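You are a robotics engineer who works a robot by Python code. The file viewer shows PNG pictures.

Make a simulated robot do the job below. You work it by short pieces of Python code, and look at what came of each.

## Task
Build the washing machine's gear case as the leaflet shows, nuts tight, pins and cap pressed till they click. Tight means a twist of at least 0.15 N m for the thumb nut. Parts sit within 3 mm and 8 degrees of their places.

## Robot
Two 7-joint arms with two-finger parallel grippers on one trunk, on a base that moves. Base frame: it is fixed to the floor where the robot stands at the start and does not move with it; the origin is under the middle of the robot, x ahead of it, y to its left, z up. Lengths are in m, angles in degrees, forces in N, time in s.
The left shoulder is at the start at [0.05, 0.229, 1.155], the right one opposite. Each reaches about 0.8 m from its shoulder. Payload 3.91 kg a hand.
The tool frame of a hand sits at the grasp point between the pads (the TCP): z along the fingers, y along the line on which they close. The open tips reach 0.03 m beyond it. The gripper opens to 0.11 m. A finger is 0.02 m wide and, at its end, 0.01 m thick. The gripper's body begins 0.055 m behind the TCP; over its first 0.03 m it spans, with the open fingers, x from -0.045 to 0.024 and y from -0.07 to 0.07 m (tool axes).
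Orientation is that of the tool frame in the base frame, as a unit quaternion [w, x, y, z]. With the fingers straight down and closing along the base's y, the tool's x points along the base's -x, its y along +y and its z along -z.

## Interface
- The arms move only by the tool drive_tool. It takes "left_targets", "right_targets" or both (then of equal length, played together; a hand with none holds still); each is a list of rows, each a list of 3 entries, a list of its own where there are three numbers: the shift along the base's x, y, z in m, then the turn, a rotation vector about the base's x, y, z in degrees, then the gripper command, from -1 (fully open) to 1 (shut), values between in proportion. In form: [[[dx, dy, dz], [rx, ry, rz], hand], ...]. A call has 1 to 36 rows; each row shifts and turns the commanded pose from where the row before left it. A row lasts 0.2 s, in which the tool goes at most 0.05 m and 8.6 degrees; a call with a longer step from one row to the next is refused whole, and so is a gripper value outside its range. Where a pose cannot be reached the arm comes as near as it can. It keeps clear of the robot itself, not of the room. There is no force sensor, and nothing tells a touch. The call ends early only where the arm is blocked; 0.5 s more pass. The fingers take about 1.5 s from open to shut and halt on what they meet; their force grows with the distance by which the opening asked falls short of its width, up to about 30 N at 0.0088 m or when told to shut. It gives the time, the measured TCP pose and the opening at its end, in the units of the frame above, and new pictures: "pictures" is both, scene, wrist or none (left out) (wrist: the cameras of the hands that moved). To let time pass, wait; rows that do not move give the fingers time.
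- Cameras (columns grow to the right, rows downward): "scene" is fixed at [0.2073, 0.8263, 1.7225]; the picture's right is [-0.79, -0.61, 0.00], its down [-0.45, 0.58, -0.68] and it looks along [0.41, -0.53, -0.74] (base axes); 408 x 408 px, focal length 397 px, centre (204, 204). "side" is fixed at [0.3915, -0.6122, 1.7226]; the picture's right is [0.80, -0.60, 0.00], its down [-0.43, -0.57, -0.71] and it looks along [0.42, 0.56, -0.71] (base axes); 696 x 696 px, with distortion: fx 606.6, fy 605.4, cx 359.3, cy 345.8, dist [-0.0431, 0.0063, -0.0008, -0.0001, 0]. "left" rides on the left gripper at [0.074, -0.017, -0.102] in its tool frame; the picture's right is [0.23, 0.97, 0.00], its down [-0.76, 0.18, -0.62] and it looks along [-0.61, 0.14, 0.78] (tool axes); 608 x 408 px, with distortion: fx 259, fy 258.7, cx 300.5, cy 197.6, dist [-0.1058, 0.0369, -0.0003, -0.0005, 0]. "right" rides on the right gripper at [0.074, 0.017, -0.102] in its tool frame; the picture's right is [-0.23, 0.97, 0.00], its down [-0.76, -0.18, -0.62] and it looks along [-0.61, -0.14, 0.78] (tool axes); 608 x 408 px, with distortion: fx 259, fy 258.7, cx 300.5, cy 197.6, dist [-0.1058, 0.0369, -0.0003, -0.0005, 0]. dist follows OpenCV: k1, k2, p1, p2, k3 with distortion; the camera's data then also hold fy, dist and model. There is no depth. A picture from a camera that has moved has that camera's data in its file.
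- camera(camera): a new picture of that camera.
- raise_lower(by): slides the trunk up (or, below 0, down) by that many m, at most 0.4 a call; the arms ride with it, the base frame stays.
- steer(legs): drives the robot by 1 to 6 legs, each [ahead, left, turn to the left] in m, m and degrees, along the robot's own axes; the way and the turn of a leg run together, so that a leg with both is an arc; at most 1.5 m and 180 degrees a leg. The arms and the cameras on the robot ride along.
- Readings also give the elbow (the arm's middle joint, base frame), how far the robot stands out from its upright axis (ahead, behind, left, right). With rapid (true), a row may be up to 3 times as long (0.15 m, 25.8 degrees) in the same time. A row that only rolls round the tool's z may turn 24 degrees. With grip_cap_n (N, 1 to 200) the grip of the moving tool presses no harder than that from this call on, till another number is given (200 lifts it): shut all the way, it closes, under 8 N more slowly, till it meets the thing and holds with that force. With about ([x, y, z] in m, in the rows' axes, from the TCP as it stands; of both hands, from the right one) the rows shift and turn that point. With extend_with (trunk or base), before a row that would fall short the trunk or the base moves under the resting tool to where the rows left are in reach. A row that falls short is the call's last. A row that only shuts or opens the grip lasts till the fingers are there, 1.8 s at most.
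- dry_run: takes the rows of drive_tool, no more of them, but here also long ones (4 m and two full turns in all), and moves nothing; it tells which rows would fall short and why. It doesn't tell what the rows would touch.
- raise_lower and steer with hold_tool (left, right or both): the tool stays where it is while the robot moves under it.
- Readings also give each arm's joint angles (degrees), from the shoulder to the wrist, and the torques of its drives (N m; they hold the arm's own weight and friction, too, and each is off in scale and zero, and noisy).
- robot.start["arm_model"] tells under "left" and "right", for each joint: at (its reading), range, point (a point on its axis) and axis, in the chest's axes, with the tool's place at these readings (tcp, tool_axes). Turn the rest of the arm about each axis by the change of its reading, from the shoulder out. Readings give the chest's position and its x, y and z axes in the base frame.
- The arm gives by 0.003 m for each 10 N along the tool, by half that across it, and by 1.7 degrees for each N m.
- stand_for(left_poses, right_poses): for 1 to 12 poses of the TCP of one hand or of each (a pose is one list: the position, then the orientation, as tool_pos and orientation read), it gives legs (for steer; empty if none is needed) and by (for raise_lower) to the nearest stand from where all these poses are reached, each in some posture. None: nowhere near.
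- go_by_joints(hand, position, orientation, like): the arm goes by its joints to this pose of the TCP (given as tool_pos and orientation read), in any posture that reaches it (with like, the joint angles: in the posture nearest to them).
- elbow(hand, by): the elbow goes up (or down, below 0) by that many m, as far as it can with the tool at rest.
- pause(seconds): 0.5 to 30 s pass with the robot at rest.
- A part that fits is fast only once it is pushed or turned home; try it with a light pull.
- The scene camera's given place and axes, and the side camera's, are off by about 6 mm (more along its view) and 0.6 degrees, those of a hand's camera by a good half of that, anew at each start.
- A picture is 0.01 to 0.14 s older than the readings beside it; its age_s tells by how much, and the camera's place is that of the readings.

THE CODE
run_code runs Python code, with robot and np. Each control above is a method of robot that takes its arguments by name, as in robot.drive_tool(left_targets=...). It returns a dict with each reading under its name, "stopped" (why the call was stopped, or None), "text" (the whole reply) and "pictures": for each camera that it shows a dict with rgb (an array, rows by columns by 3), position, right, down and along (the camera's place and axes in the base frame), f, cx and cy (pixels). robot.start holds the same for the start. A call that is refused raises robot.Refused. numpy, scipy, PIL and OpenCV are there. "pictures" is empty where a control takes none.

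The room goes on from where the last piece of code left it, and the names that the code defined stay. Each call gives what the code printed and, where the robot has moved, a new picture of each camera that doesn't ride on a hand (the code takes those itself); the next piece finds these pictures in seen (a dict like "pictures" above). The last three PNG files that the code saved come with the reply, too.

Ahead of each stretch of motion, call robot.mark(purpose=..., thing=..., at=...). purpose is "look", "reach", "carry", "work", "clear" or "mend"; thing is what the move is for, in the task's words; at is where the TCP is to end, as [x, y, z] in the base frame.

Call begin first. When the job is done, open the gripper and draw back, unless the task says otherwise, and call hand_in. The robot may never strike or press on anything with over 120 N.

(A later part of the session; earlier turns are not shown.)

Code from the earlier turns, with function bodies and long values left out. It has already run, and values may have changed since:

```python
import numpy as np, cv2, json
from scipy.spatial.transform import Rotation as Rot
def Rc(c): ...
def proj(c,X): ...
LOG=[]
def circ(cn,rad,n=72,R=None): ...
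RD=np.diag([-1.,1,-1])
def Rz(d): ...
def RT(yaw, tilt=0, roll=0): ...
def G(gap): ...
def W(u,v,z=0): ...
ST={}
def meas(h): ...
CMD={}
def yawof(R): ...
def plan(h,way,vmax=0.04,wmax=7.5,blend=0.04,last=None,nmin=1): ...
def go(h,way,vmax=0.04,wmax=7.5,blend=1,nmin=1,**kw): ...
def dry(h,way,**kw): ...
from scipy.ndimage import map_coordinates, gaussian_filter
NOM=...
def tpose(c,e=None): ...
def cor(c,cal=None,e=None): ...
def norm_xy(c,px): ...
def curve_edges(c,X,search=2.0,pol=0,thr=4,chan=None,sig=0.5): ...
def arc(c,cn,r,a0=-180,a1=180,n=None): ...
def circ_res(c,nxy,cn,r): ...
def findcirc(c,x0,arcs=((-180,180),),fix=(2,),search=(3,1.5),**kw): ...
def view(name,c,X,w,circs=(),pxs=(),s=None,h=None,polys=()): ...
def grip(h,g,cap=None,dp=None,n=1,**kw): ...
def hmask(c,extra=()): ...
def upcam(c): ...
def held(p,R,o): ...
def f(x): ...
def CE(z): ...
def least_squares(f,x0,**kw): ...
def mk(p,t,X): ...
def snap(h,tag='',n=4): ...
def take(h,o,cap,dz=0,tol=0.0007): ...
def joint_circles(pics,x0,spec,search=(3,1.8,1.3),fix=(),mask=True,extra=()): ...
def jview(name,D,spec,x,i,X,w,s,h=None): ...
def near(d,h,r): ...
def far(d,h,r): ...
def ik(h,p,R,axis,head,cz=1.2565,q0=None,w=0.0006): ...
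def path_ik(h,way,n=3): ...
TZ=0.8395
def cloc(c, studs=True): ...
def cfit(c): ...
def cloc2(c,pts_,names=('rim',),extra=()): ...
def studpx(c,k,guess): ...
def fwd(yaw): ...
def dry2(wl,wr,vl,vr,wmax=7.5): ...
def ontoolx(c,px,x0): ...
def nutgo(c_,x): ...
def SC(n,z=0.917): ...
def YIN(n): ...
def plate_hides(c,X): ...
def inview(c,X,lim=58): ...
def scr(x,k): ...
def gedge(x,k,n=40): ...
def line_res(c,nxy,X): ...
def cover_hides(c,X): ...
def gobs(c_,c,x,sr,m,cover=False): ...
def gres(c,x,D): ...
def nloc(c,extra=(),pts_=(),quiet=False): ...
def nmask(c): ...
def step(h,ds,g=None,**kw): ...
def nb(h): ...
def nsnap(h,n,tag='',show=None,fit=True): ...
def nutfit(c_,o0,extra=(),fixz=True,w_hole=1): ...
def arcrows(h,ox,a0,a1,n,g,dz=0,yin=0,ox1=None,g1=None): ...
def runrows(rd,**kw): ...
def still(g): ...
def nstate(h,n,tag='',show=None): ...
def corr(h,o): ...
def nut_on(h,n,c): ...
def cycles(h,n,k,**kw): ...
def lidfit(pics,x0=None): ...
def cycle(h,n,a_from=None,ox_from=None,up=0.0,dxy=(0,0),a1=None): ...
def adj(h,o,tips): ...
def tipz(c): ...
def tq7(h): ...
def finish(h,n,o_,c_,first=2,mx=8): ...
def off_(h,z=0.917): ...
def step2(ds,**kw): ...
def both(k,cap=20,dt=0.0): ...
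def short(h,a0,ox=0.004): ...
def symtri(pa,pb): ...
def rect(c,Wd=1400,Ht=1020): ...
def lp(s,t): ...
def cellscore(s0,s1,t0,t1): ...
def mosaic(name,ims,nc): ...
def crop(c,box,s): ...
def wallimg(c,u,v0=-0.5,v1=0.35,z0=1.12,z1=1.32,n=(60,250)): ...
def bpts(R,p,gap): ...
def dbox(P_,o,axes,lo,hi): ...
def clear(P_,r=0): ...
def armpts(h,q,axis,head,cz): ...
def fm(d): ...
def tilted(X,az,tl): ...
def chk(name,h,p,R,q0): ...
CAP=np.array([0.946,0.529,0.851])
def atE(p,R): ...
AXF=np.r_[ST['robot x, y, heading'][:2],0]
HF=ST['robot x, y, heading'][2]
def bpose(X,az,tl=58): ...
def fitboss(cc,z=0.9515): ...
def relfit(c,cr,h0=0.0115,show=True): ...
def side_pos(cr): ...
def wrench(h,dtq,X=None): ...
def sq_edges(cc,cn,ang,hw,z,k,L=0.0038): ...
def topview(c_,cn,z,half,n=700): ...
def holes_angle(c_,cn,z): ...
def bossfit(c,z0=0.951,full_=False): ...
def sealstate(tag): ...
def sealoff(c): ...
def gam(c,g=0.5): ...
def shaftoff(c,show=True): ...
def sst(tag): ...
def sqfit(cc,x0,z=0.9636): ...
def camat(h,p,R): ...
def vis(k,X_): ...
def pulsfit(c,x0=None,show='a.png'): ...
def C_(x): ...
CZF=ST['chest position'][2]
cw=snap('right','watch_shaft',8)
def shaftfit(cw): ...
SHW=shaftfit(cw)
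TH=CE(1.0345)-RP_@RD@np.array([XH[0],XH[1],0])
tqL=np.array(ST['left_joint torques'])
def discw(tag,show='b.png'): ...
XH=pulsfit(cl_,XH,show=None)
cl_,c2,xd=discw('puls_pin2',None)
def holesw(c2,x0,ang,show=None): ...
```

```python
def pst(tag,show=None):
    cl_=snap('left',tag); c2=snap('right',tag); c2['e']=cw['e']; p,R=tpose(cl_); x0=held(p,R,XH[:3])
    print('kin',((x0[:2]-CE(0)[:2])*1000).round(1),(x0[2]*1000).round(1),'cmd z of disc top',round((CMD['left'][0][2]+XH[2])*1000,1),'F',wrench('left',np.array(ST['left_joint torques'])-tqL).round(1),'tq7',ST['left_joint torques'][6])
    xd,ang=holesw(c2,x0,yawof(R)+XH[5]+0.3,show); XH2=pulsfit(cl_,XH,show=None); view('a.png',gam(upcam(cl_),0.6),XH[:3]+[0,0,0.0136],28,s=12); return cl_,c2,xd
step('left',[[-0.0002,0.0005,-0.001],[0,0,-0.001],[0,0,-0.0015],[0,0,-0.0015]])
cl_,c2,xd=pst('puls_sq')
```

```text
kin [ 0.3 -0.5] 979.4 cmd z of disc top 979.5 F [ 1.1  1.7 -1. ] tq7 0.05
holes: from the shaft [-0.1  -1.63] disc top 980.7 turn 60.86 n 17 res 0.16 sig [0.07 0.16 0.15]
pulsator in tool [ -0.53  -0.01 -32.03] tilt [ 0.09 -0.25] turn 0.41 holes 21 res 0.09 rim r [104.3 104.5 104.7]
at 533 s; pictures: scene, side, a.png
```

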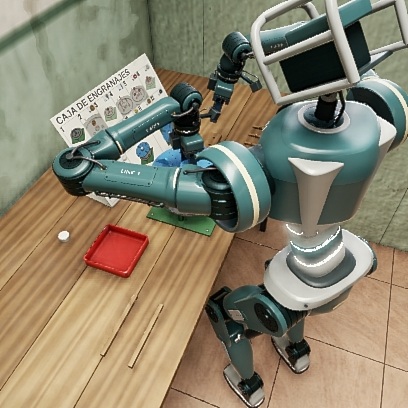

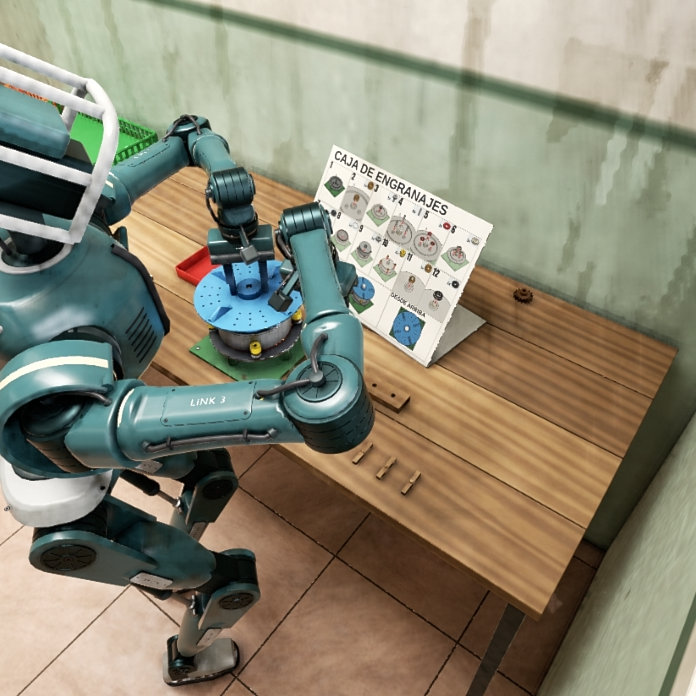

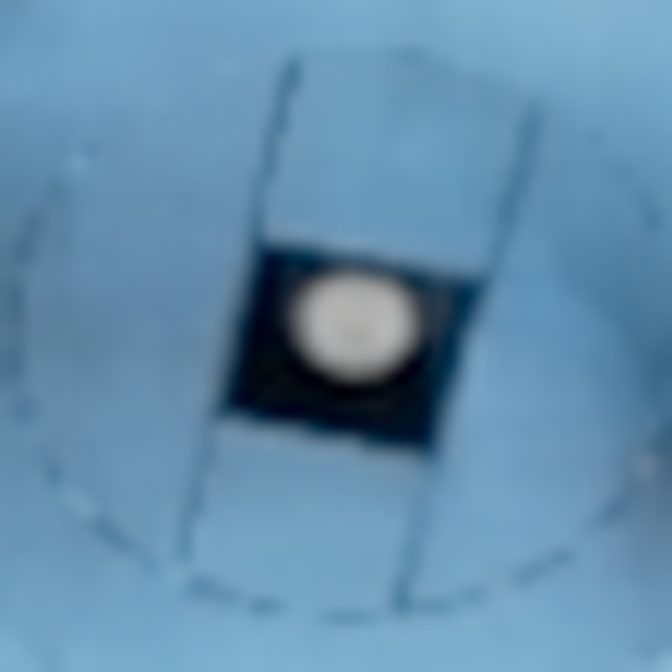

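```python
step('left',[[0,0,-0.003],[0,0,-0.004],[0,0,-0.003],[0,0,-0.002],[0,0,-0.0015]])
cl_,c2,xd=pst('puls_down','b.png')
```

```text
kin [-0.7 -0.5] 967.5 cmd z of disc top 966.0 F [ 2.   1.8 -3.5] tq7 0.02
holes: from the shaft [-0.11 -1.35] disc top 968.3 turn 60.65 n 17 res 0.12 sig [0.06 0.16 0.15]
pulsator in tool [ -0.53  -0.01 -32.02] tilt [ 0.09 -0.24] turn 0.41 holes 21 res 0.08 rim r [104.4 104.5 104.7]
at 534 s; pictures: scene, side, b.png, a.png
```

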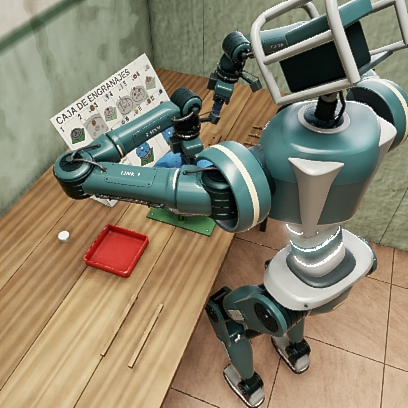

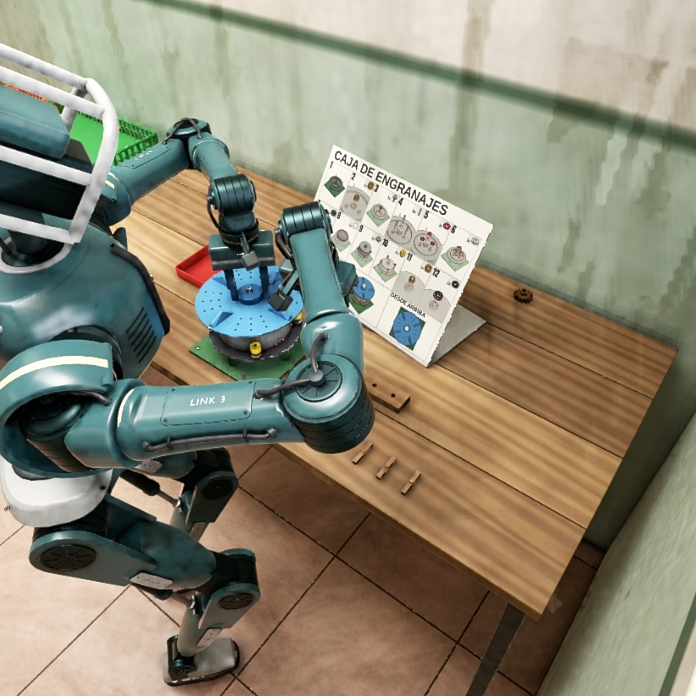

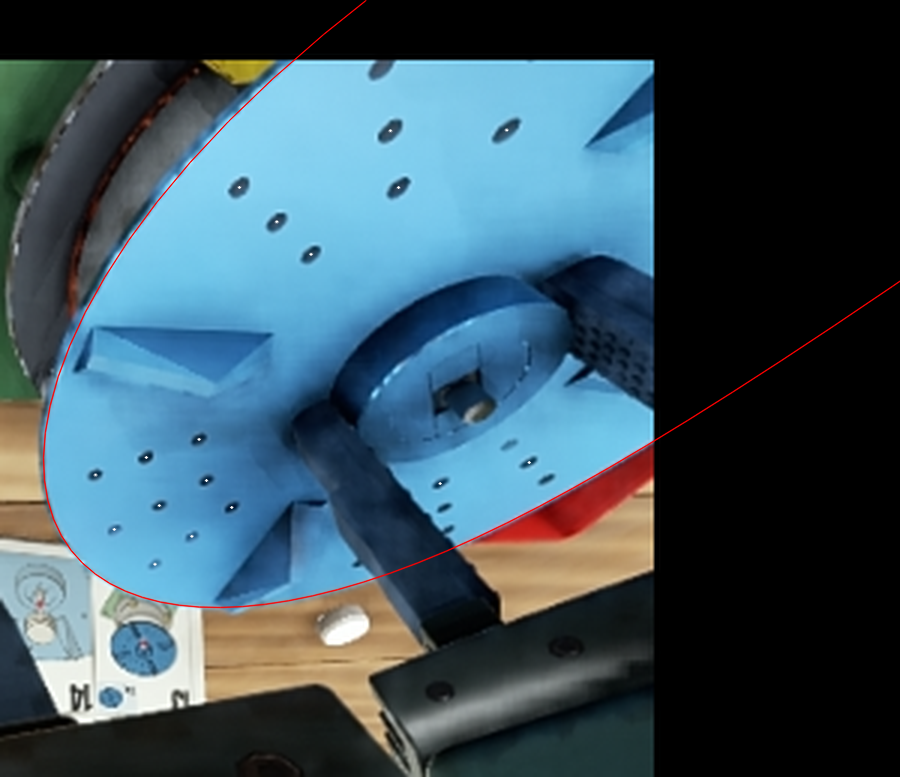

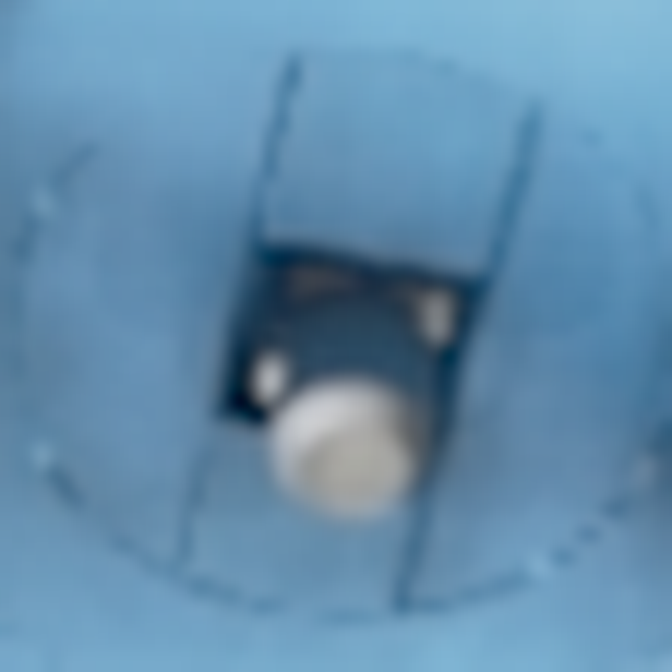

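```python
mk('work','pulsator',CMD['left'][0])
y0=yawof(CMD['left'][1]); rows=arcrows('left',XH[0],0,-10,3,1,0,y0); rows[0][0]=[float(a+b) for a,b in zip(rows[0][0],(-0.0006,-0.0006,0.001))]
runrows({'left':rows})
cl_,c2,xd=pst('puls_turn'); print('lag',yawof(meas('left')[1])-yawof(CMD['left'][1]))
```

```text
kin [-2.   0.3] 967.9 cmd z of disc top 967.0 F [2.2 2.2 0.1] tq7 -0.05
holes: from the shaft [-0.72 -1.14] disc top 968.1 turn 51.0 n 16 res 0.09 sig [0.06 0.14 0.13]
pulsator in tool [ -0.52  -0.01 -32.01] tilt [ 0.09 -0.22] turn 0.42 holes 21 res 0.08 rim r [104.3 104.5 104.7]
lag 0.42737443471718706
at 535 s; pictures: scene, side, a.png
```

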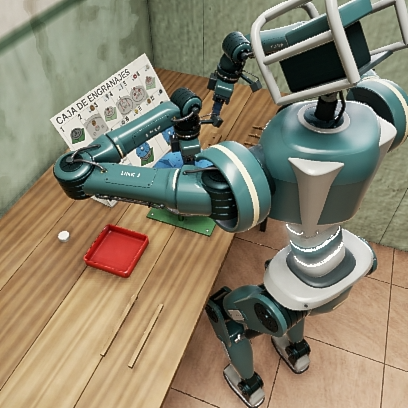

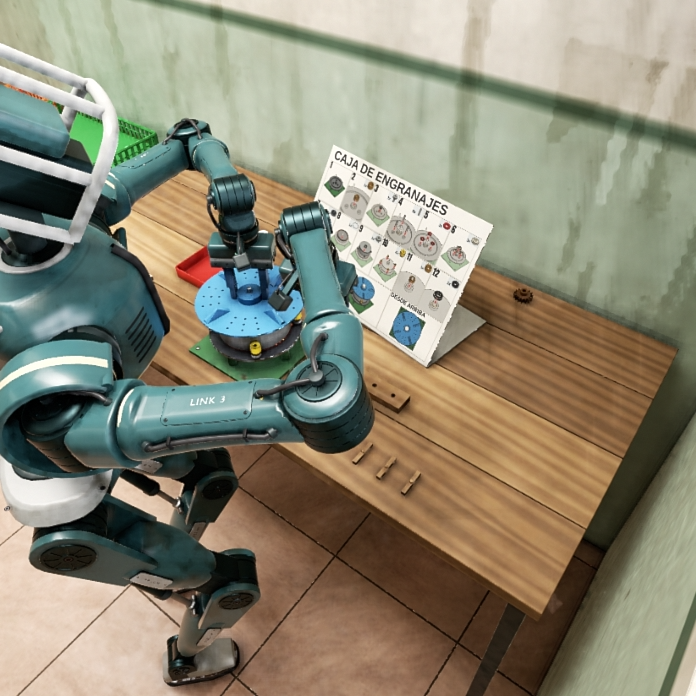

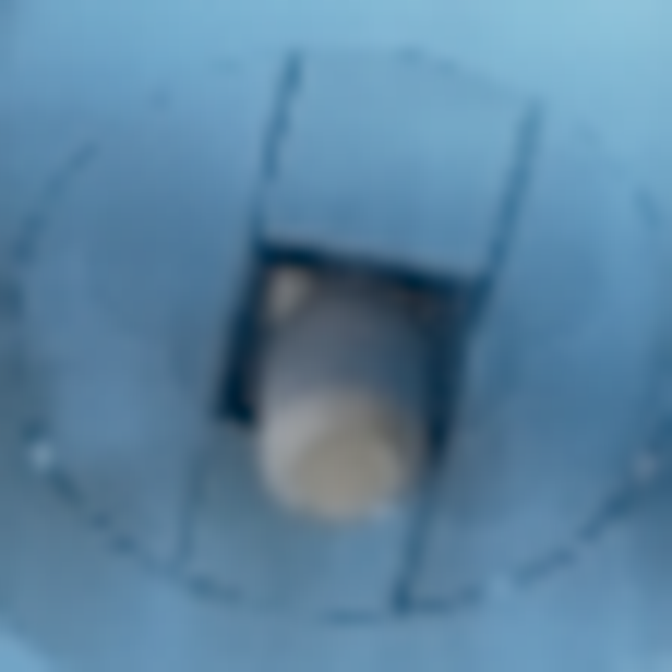

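```python
runrows({'left':arcrows('left',XH[0],-10,-26,4,1,0,y0)})
cl_,c2,xd=pst('puls_turn2'); lag=yawof(meas('left')[1])-yawof(CMD['left'][1]); print('lag',lag)
if abs(ST['left_joint torques'][6])<0.2 and lag<0.9:
    runrows({'left':arcrows('left',XH[0],-26,-46.3,5,1,0,y0)})
    cl_,c2,xd=pst('puls_turn3','b.png'); print('lag',yawof(meas('left')[1])-yawof(CMD['left'][1]))
```

```text
kin [-1.8 -0. ] 967.0 cmd z of disc top 967.0 F [ 1.5  2.6 -0.6] tq7 -0.05
holes: from the shaft [-1.17 -0.74] disc top 968.2 turn 34.73 n 16 res 0.11 sig [0.06 0.15 0.14]
pulsator in tool [ -0.53  -0.01 -32.02] tilt [ 0.07 -0.06] turn 0.44 holes 21 res 0.1 rim r [104.4 104.5 104.8]
lag 0.20144845086950625
kin [-1.6  0.1] 967.5 cmd z of disc top 967.0 F [0.9 2.5 1.6] tq7 -0.05
holes: from the shaft [-0.77 -0.64] disc top 968.2 turn 14.25 n 19 res 0.11 sig [0.07 0.16 0.14]
pulsator in tool [ -0.53  -0.02 -32.03] tilt [ 0.08 -0.09] turn 0.44 holes 21 res 0.07 rim r [104.4 104.6 104.7]
lag 0.0940422980542408
at 538 s; pictures: scene, side, b.png, a.png
```

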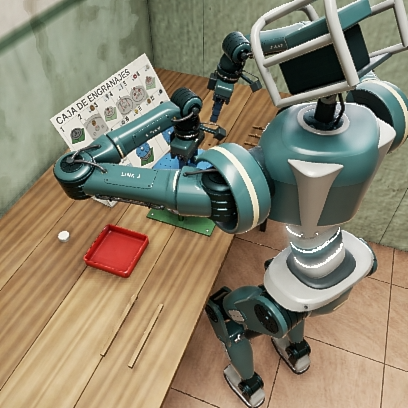

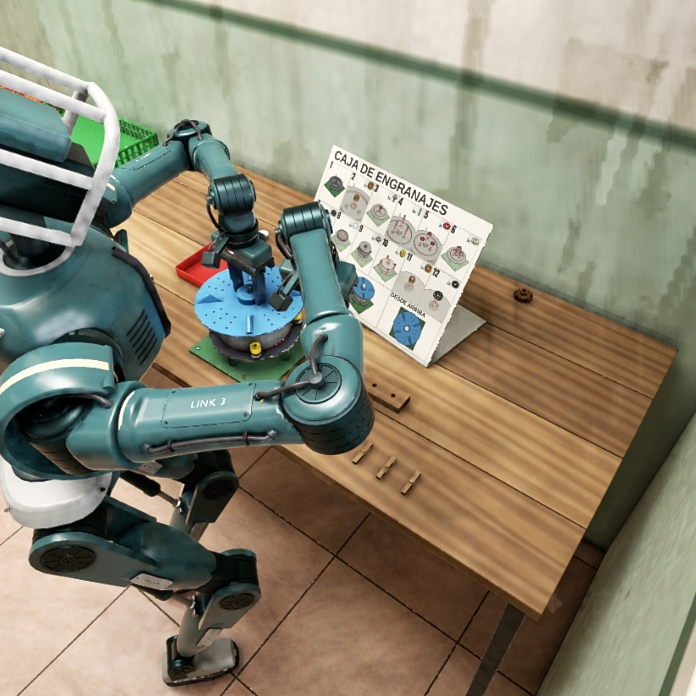

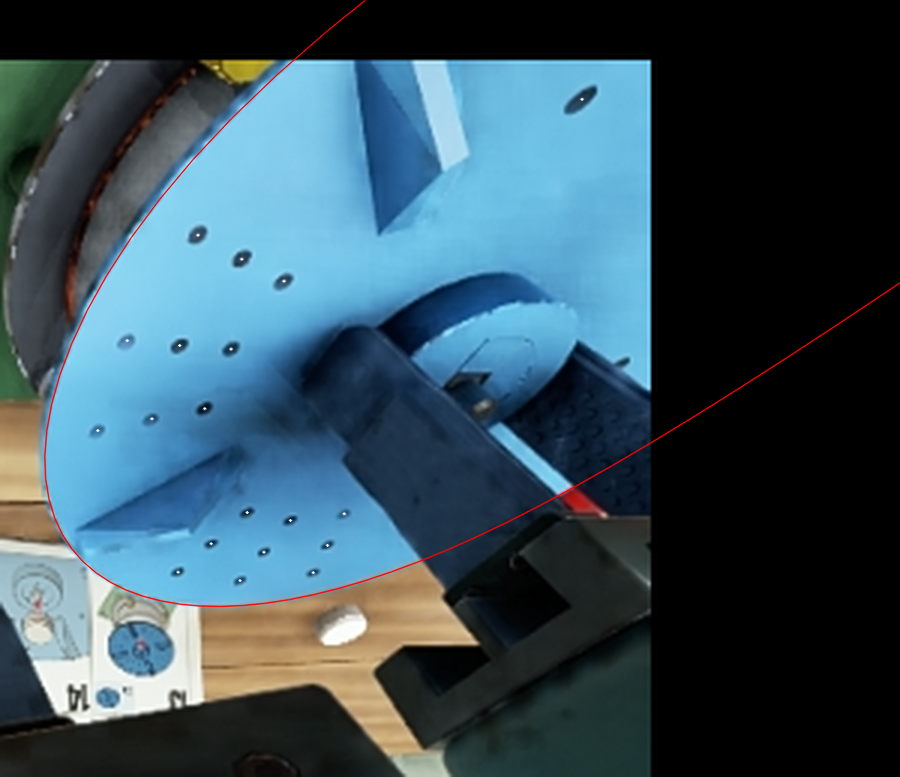

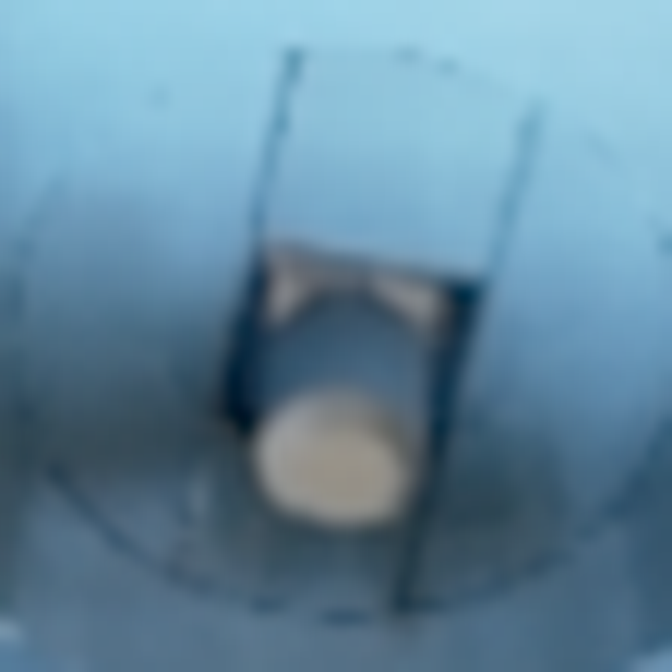

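```python
for i in(37,39,41,43,49,51,53,57,59,61): print(i,LOG[i]['tag'],'cmd z',LOG[i]['cp'][2].round(4),'meas z',LOG[i]['tp'][2],LOG[i]['gap'])
specC=[(lambda x:((x[0],x[1],x[2]),x[3]),far,dict(thr=8,pol=1,chan=(0,0,1))),(lambda x:((x[0],x[1],TZ+0.0004),x[3]),near,dict(thr=6,pol=1,chan=(-0.7,0,1.2)))]
pics=[]
for c_ in LOG:
    if c_['cam'] in NOM and c_['tag']!='tw':
        k=cor(c_)
        if inview(k,CAP[None],55)[0]:
            u_=proj(k,CAP).astype(int)
            if not hmask(c_)[u_[1],u_[0]]: pics.append((round(float(np.linalg.norm(k['position']-CAP)),3),c_['i'],c_['tag']))
print(sorted(pics)[:12]); sel=[i for _,i,_ in sorted(pics)[:6]]
XC,e,D=joint_circles(sel,[*CAP,0.014],specC,search=(5,3,1.5)); print(XC,e)
mosaic('a.png',[jview(None,D,specC,XC,i,XC[:3],40,5) for i in sel],3)
```

```text
37  cmd z 0.9509 meas z 0.9512 0.0065
39 pin_press cmd z 0.9384 meas z 0.9439 0.0065
41 pin_press2 cmd z 0.9339 meas z 0.9437 0.0065
43 pin_pull cmd z 0.9466 meas z 0.9471 0.0075
49  cmd z 0.9535 meas z 0.9541 0.0067
51 pin_press cmd z 0.9364 meas z 0.9431 0.007
53 pin_pull cmd z 0.9475 meas z 0.9481 0.008
57  cmd z 0.9535 meas z 0.9544 0.0069
59 pin_press cmd z 0.9361 meas z 0.9453 0.007
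61 pin_pull cmd z 0.948 meas z 0.9469 0.0079
[(0.135, 9, 'bush1_at'), (0.161, 10, 'bush1_at2'), (0.161, 11, 'again'), (0.172, 12, 'bush1_at3'), (0.175, 13, 'bush1_grip'), (0.193, 8, 'bush1_pre'), (0.264, 126, 'gasket_up'), (0.368, 74, 'watch'), (0.368, 77, ''), (0.368, 79, ''), (0.368, 81, ''), (0.368, 83, '')]
[0.9463 0.5281 0.8525 0.0131] 0.43031488191180484
at 538 s; pictures: a.png
```

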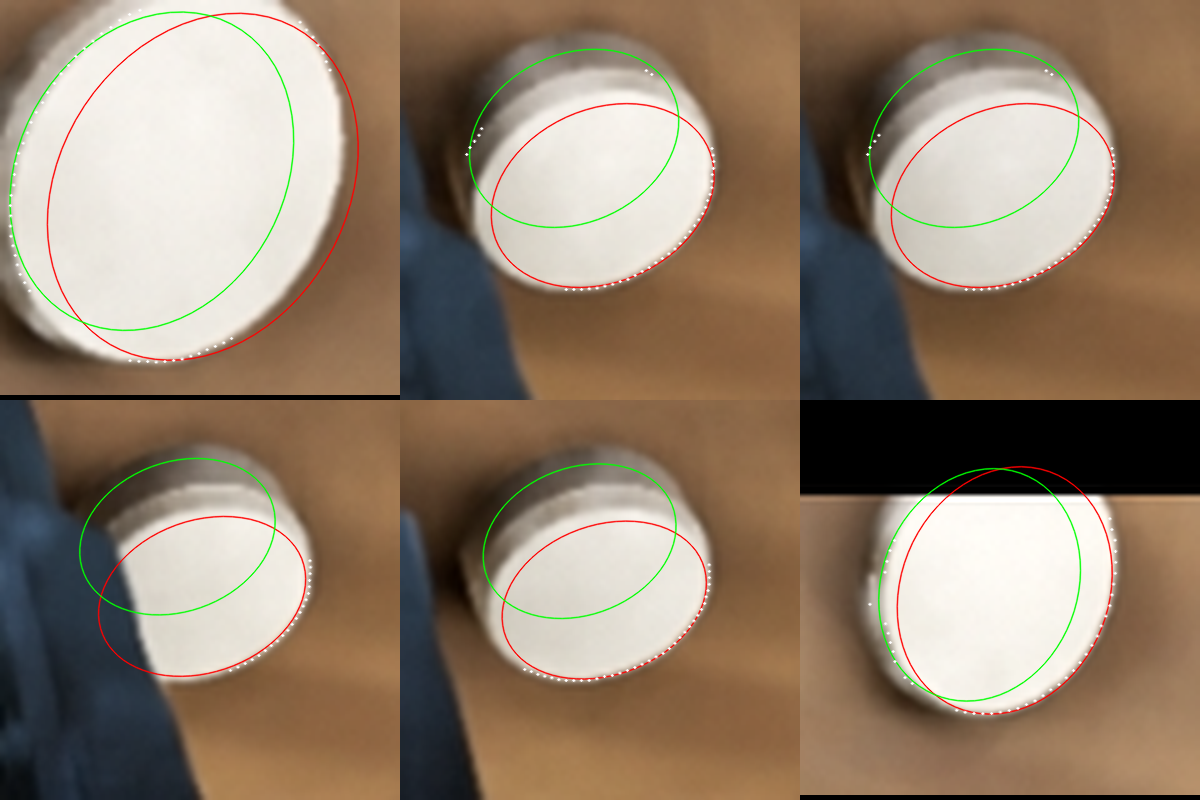

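```python
specC=[(lambda x:((x[0],x[1],x[2]),x[3]),lambda d,h,r:[(-65,65),(115,245)],dict(thr=8,pol=1,chan=(0.3,0.3,0.4))),(lambda x:((x[0],x[1],TZ+0.0003),x[4]),near,dict(thr=2.5,pol=1,chan=(-1,0,1)))]
XC,e,D=joint_circles([9,10,12,13,126],[0.9455,0.5272,0.8525,0.014,0.015],specC,search=(2.5,2,1.5)); print(XC,e)
mosaic('a.png',[jview(None,D,specC,XC,i,XC[:3],45,4) for i in(9,10,12,13,126,74)],3)
```

```text
[0.9455 0.5261 0.8537 0.014  0.0142] 0.2721566011775338
at 538 s; pictures: a.png
```

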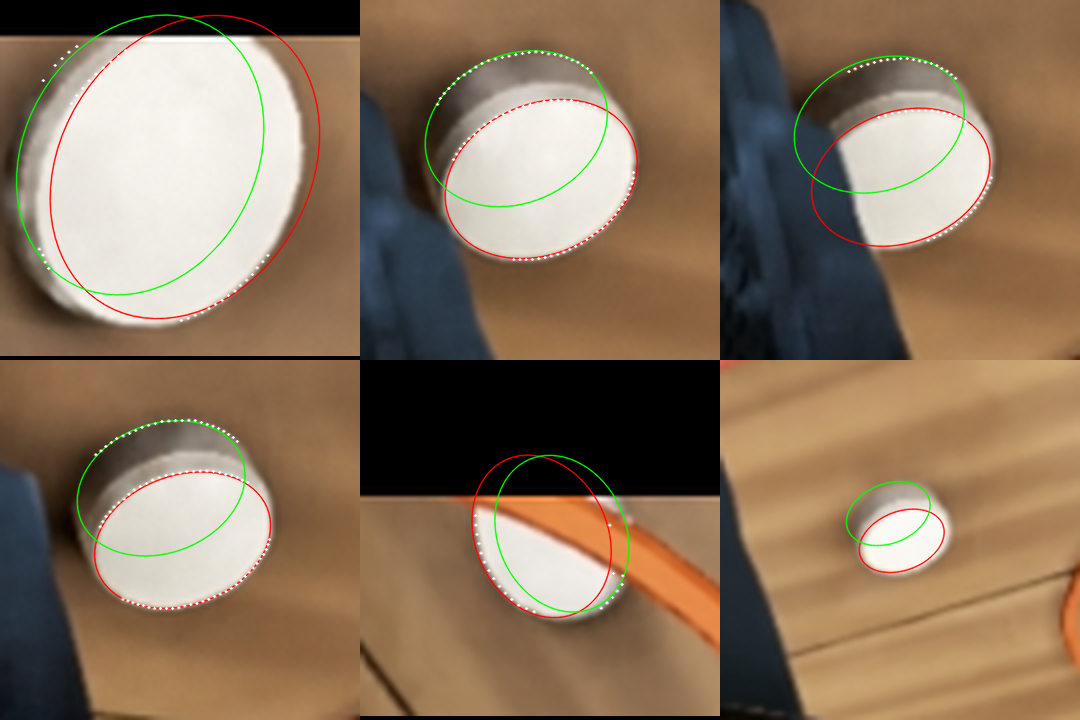

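```python
mk('clear','pulsator',CMD['left'][0]); grip('left',G(0.058))
cl_=snap('left','puls_rel',8); XH2=pulsfit(cl_,XH,show=None); c_prel=cl_
c2=snap('right','puls_rel'); c2['e']=cw['e']; xd,ang=holesw(c2,xd,14.3)
pl=CMD['left'][0]; CAPP=np.array([0.9455,0.5265,0]); YC_=61
way=[(pl+[0,0,0.045],None,None),(W(0.90,0.11,1.035),RT(38),None),(CAPP+[0,0,0.935],RT(YC_),G(0.046)),(CAPP+[0,0,0.878],None,None)]; VM=[0.022,0.04,0.04,0.022]
r_=dry('left',way,vmax=VM); rows,_=plan('left',way,VM); p,R=CMD['left'][:2]; q=ST['left_joint angles']; mn=[]
for rw in rows:
    p=p+rw[0]; R=Rot.from_rotvec(rw[1],degrees=True).as_matrix()@R; q,e,el=ik('left',p,R,AXF,HF,CZF,q0=q); P_,a_=armpts('left',q,AXF,HF,CZF); mn.append((fm(clear(bpts(R,p,0.05)))['board'],fm(clear(P_,0.045))['board']))
print(np.min(mn,0),q)
if 'short' not in r_['text'] and np.min(mn)>35:
    mk('reach','cap',CAPP+[0,0,0.878]); go('left',way,vmax=VM)
    cl_=snap('left','cap_at'); XC2,e,D=joint_circles([cl_['i']],XC,specC,search=(4,2.5,1.5),fix=(2,)); print(XC2,e); jview('a.png',D,specC,XC2,cl_['i'],XC2[:3],75,6)
    cw2=snap('right','puls_free',8); cw2['e']=cw['e']; xd,ang=holesw(cw2,xd,14.3); view('b.png',cor(cw2),CE(0.98),45,[[*CE(0.9815),0.0235]],s=10)
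```

```text
left t=538.5 pos [0.7492 0.2109 0.9988] uv [ 0.7783 -0.0079] err_mm [-1.6  0.8 -0.2] rot_err [-0.11 -0.01  0.09] yaw 13.8 gap 0.0576 q [85.7, 48.1, -76.8, 134.2, -85.0, 99.0, -61.6] stop None
pulsator in tool [ -2.16  -1.01 -32.07] tilt [ 0.41 -0.19] turn 1.4 holes 17 res 0.08 rim r [104.4 104.6 104.9]
holes: from the shaft [-1.1  -1.27] disc top 968.4 turn 15.06 n 18 res 0.1 sig [0.07 0.17 0.17]
17 rows: every row is in reach
[ 76 114] [ 70.  83. -83.  91. -93.  77. -92.]
left t=542.3 pos [0.9438 0.5287 0.8785] uv [1.0543 0.2426] err_mm [-1.7  2.2  0.5] rot_err [ 0.06 -0.1  -0.17] yaw 60.8 gap 0.0465 q [65.4, 83.3, -78.6, 91.2, -93.3, 77.1, -92.6] stop None
[0.9451 0.5256 0.8537 0.0151 0.0131] 0.21018075642738787
holes: from the shaft [-1.04 -1.18] disc top 968.3 turn 15.03 n 23 res 0.15 sig [0.05 0.15 0.14]
at 542 s; pictures: scene, side, a.png, b.png
```

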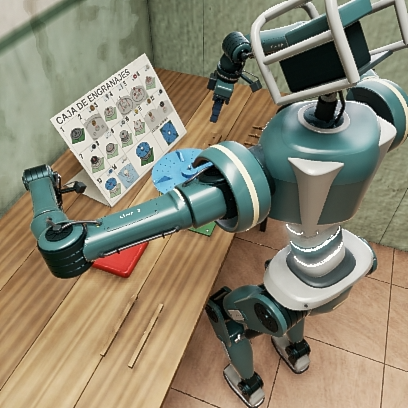

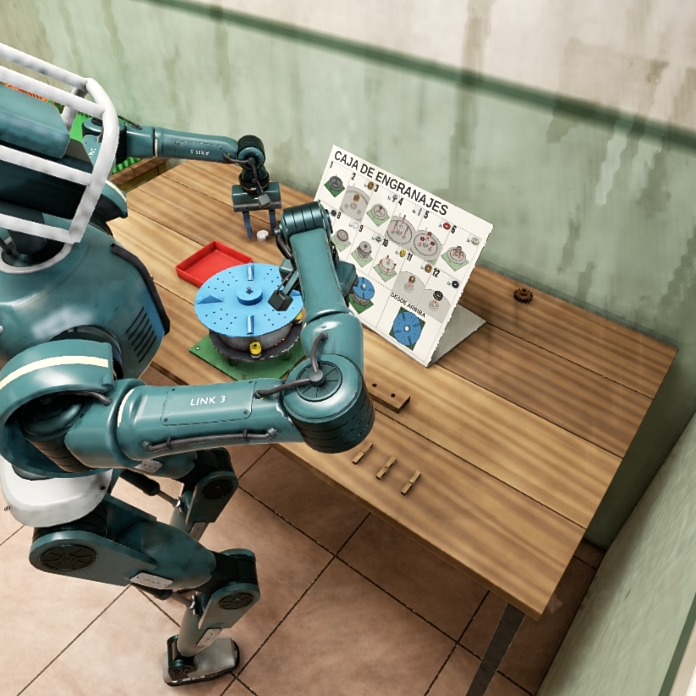

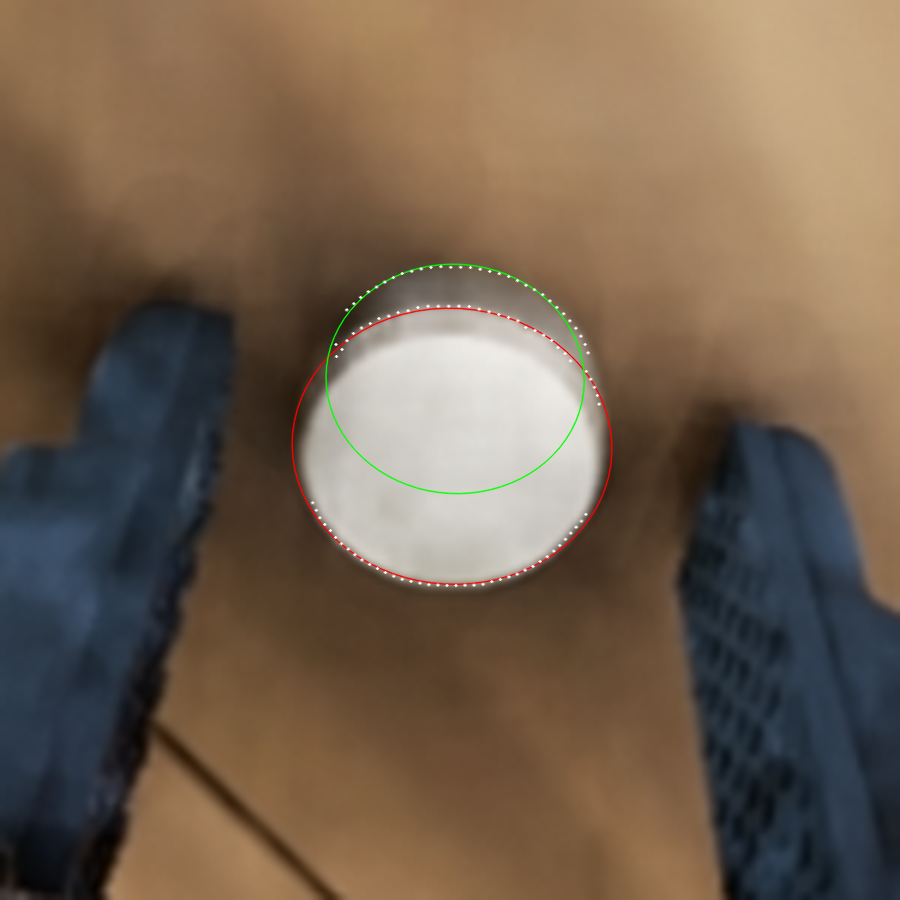

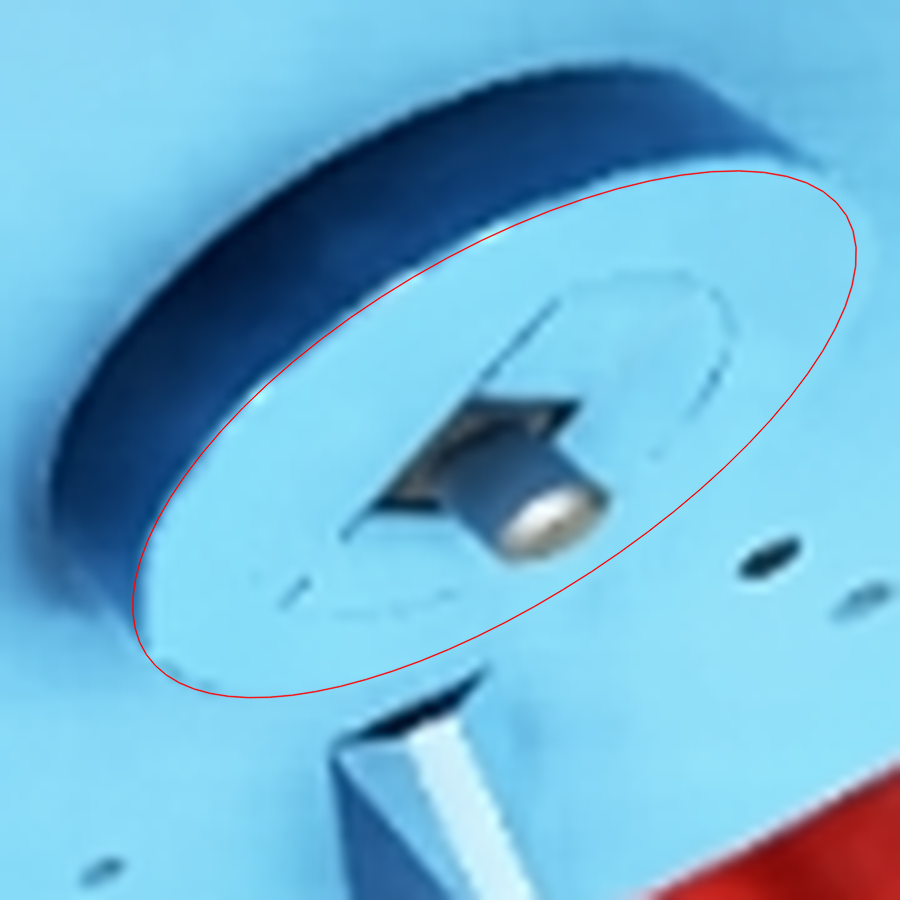

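```python
specC=[(lambda x:((x[0],x[1],x[2]),x[3]),lambda d,h,r:[(-50,50),(95,265)],dict(thr=5,pol=1,chan=(0.3,0.3,0.4))),(lambda x:((x[0],x[1],TZ+0.0003),x[4]),lambda d,h,r:[(-60,60)],dict(thr=2.5,pol=1,chan=(-1,0,1)))]
XC3,e,D=joint_circles([cl_['i']],[0.9455,0.5264,0.8537,0.0139,0.014],specC,search=(1.5,1.2),fix=(2,)); print(XC3,e); jview('a.png',D,specC,XC3,cl_['i'],XC3[:3],40,11)
p,R=tpose(cl_); o=RD@R.T@(XC3[:3]-p); print(o,'tips',p[2]-0.0297)
for zt in(0.8515,0.8525): print(joint_circles([cl_['i']],[0.9455,0.5264,zt,0.0139,0.014],specC,search=(1.8,1.2),fix=(2,))[:2])
```

```text
[0.9456 0.5269 0.8537 0.014  0.0143] 0.061644624099708084
[-0.0008 -0.0018 -0.0255] tips 0.849456935256365
(array([0.9455, 0.5266, 0.8515, 0.0152, 0.0141]), 0.18675858327267125)
(array([0.9459, 0.5276, 0.8525, 0.0141, 0.015 ]), 0.06280691862449783)
at 542 s; pictures: a.png
```

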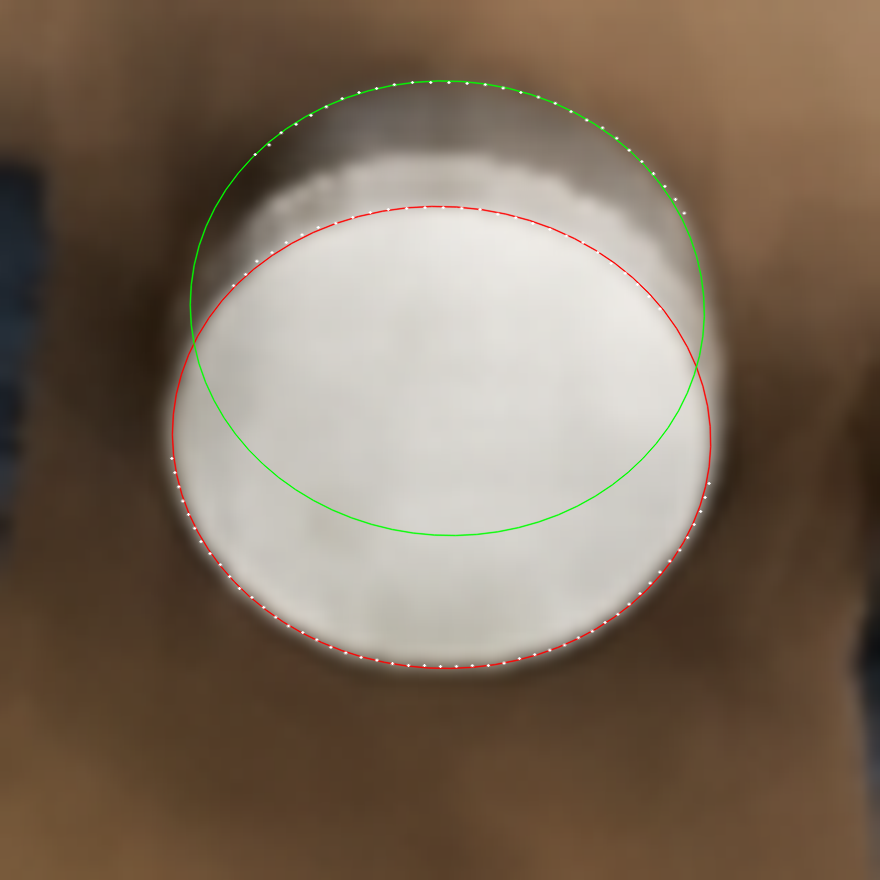

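```python
take('left',o+[0.0004,0,0],28,dz=-0.0068)
cl_=snap('left','cap_grip',8); p,R=tpose(cl_); print('tips',p[2]-0.0297)
XG,e,D=joint_circles([cl_['i']],[*held(p,R,[0,0,0])[:2],0.853,0.014,0.015],specC,search=(3,1.8,1.2),fix=(4,)); print(XG,e,RD@R.T@(XG[:3]-p)); jview('a.png',D,specC,XG,cl_['i'],XG[:3],50,9);
```

```text
left t=543.2 pos [0.9456 0.5266 0.8712] uv [1.0554 0.24  ] err_mm [-1.3  1.3  0. ] rot_err [ 0.06 -0.1  -0.17] yaw 60.8 gap 0.0284 q [64.7, 82.6, -78.9, 90.6, -93.5, 76.2, -92.5] stop None
tips 0.841625848762444
[0.9456 0.5268 0.8524 0.0141 0.015 ] 0.05898292515212578 [ 0.0004  0.0001 -0.0189]
at 543 s; pictures: scene, side, a.png
```

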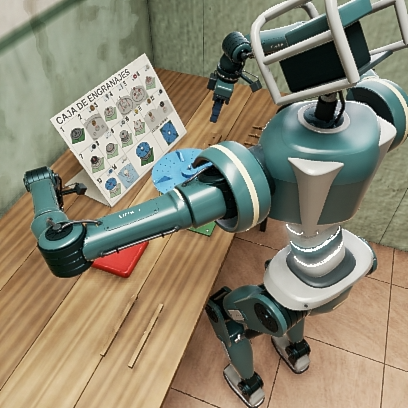

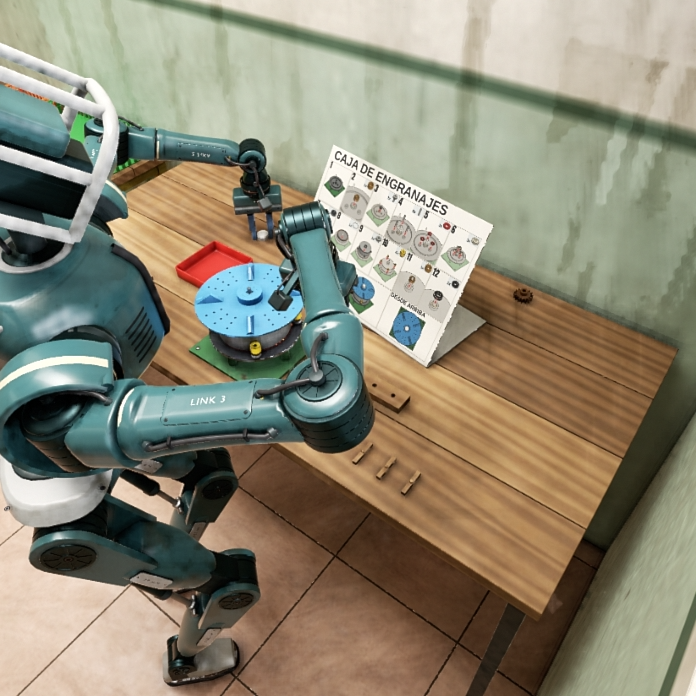

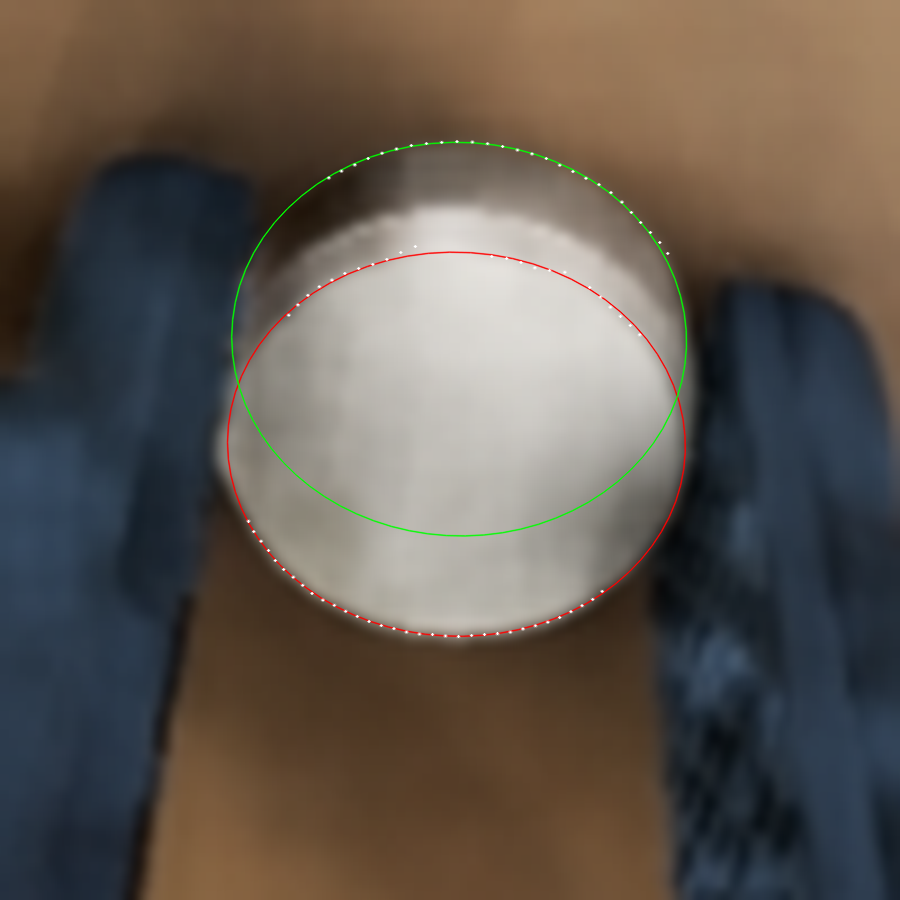

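```python
OC=RD@R.T@(XG[:3]-p); c_capg=cl_; xdw,angw=xd.copy(),ang
def in_puls(k,x):
    """camera k (z-up tool frame) seen from the pulsator's own frame (origin at disc top, x along the square)"""
    Q=Rot.from_rotvec([x[3],x[4],0]).as_matrix()@Rz(x[5]); o=dict(k); o['position']=(k['position']-x[:3])@Q; o['right'],o['down'],o['along']=Rc(k)@Q; return o
kl=gam(in_puls(upcam(c_prel),XH2),0.7); kr=gam(in_puls(cor(cw2),np.r_[xdw,0,0,angw]),0.7); y=np.array([0,0,0.0228,0.0027,0.0038])
def P_(y): return [(kl,y[:3]-[0,0,0.001],y[4],(115,245),dict(thr=4,pol=1,chan=(1,0,-1))),(kl,y[:3]-[0,0,0.001],y[4],(-60,60),dict(thr=4,pol=1)),(kr,y[:3]-[0,0,0.001],y[4],(100,260),dict(thr=4,pol=1,chan=(1,0,-1))),(kr,y[:3]-[0,0,0.001],y[4],(-55,55),dict(thr=4,pol=1))]
for sr in(2.2,1.5,1.2):
    D=[curve_edges(k,arc(k,cn,r_,*A_,14),sr,**kw) for k,cn,r_,A_,kw in P_(y)]; N_=[norm_xy(t[0],px) if len(px) else None for t,px in zip(P_(y),D)]
    s=least_squares(lambda y:np.concatenate([circ_res(t[0],n,t[1],t[2]) for t,n in zip(P_(y),N_) if n is not None]+[[(y[3]-0.0027)*1e4]]),y,loss='soft_l1',f_scale=0.3,x_scale=0.001); y=s.x
print('pin top on the pulsator',(y*1000).round(2),np.median(abs(s.fun))); PINP=y[:3].copy()
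mosaic('a.png',[view(None,k,y[:3]-[0,0,0.005],18,[[*t[1],t[2]] for t in P_(y) if t[0] is k],[px for t,px in zip(P_(y),D) if t[0] is k],s=16) for k in(kl,kr)],2)
PINW=xdw+Rz(angw)@PINP; print((PINW-CE(0))*1000)
RC_=RT(61); TC=np.r_[PINW[:2],0.9985+0.0318]-RC_@RD@np.array([OC[0],OC[1],0]); pl=CMD['left'][0]
way=[(pl+[0,0,0.06],None,None),(W(0.915,0.115,1.04),RC_,None),(TC+[0,0,0.012],None,None),(TC,None,None)]; VM=[0.025,0.04,0.035,0.008]
dry('left',way,vmax=VM); path_ik('left',way,2)
```

```text
pin top on the pulsator [ 0.23 -0.13 23.55  2.7   3.5 ] 0.18051457062726733
[ -0.7335  -0.3551 991.8903]
17 rows: every row is in reach
1 [1.054 0.237 0.916] 61 [ 69.  84. -76.  93. -93.  83. -92.] 0.0 elbow uv [0.82 0.43 1.14]
3 [1.015 0.203 0.963] 61 [ 73.  85. -73. 104. -91.  91. -82.] 0.0 elbow uv [0.83 0.44 1.15]
5 [0.966 0.159 1.001] 61 [ 77.  83. -70. 115. -88.  97. -69.] 0.0 elbow uv [0.83 0.42 1.15]
7 [0.915 0.115 1.036] 61 [ 82.  77. -67. 123. -83. 104. -54.] 0.0 elbow uv [0.86 0.4  1.15]
9 [0.859 0.065 1.041] 61 [ 84.  66. -67. 129. -81. 105. -37.] 0.0 elbow uv [0.89 0.36 1.15]
11 [0.803 0.014 1.042] 61 [ 86.  52. -68. 132. -79. 105. -20.] 0.0 elbow uv [0.91 0.29 1.15]
13 [ 0.777 -0.009  1.03 ] 61 [ 85.  45. -71. 133. -81. 104. -13.] 0.0 elbow uv [0.91 0.24 1.15]
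at 543 s; pictures: scene, side, a.png
```

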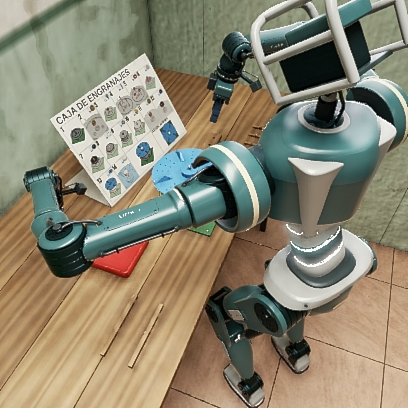

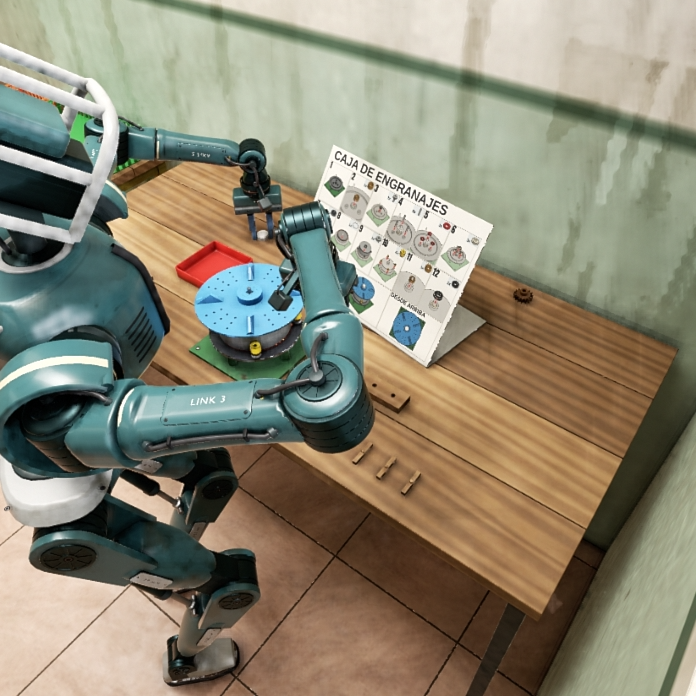

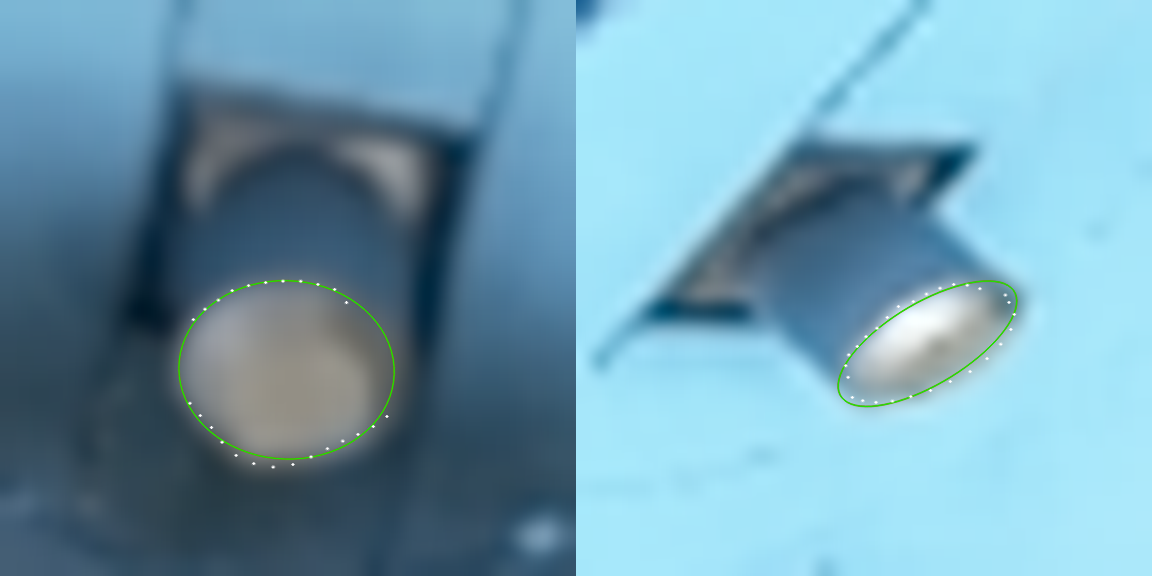

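```python
mk('carry','cap',TC); go('left',way,vmax=VM); tqL=np.array(ST['left_joint torques'])
def capstate(tag,show=True):
    cl_=snap('left',tag); c2=snap('right',tag); c2['e']=cw['e']; p,R=tpose(cl_); o=RD@R.T@(xdw-p)
    xh=pulsfit(cl_,[*o,0,0,(angw-yawof(R)+45)%90-45 if False else angw-yawof(R)],show=None); Q=Rot.from_rotvec([xh[3],xh[4],0]).as_matrix()@Rz(xh[5]); pin=xh[:3]+Q@PINP
    k=upcam(cl_); xt,e,px=findcirc(k,[*OC,0.0141],arcs=((125,235),(-45,45)),search=(2,1.2),fix=(2,3),pol=1,thr=4,chan=(1,0,0))
    d=pin-OC; F=wrench('left',np.array(ST['left_joint torques'])-tqL)
    print('pin from the cap axis (tool)',(d[:2]*1000).round(2),'cap rim over hub',round((OC[2]-0.0129-xh[2]-0.0136)*1000,2),'cap top shift',((xt[:2]-OC[:2])*1000).round(2),'F',F.round(1),'cmd z',CMD['left'][0][2].round(4),'meas z',ST['left_tool_pos'][2],'gap',ST['left_finger_gap'])
    if show:
        kr=cor(c2); cb=np.r_[PINW[:2],xdw[2]+OC[2]-0.0129-xh[2]]
        mosaic('a.png',[view(None,k,OC-[0,0,0.012],48,[xt,[*(xh[:3]+[0,0,0.0136]),0.0235]],[px],s=7),view(None,kr,CE(0.988),48,[[*cb,0.015],[*(cb+[0,0,0.0129]),0.0141]],s=7)],2)
    return cl_,c2,CMD['left'][1]@RD@np.r_[d[:2],0]
cl_,c2,dxy=capstate('cap_over')
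```

```text
left t=546.9 pos [0.7467 0.2093 1.0311] uv [ 0.7754 -0.0087] err_mm [-1.8  0.2  0.8] rot_err [ 0.06 -0.1  -0.17] yaw 60.8 gap 0.0284 q [90.3, 47.0, -75.2, 133.5, -79.3, 100.8, -13.1] stop None
pulsator in tool [  0.68  -1.1  -62.93] tilt [ 0.29 -0.53] turn -45.82 holes 20 res 0.07 rim r [104.  104.5 105. ]
pin from the cap axis (tool) [ 0.11 -1.55] cap rim over hub 17.53 cap top shift [ 0.01 -0.24] F [0. 0. 0.] cmd z 1.0303 meas z 1.0311 gap 0.0284
at 547 s; pictures: scene, side, a.png
```

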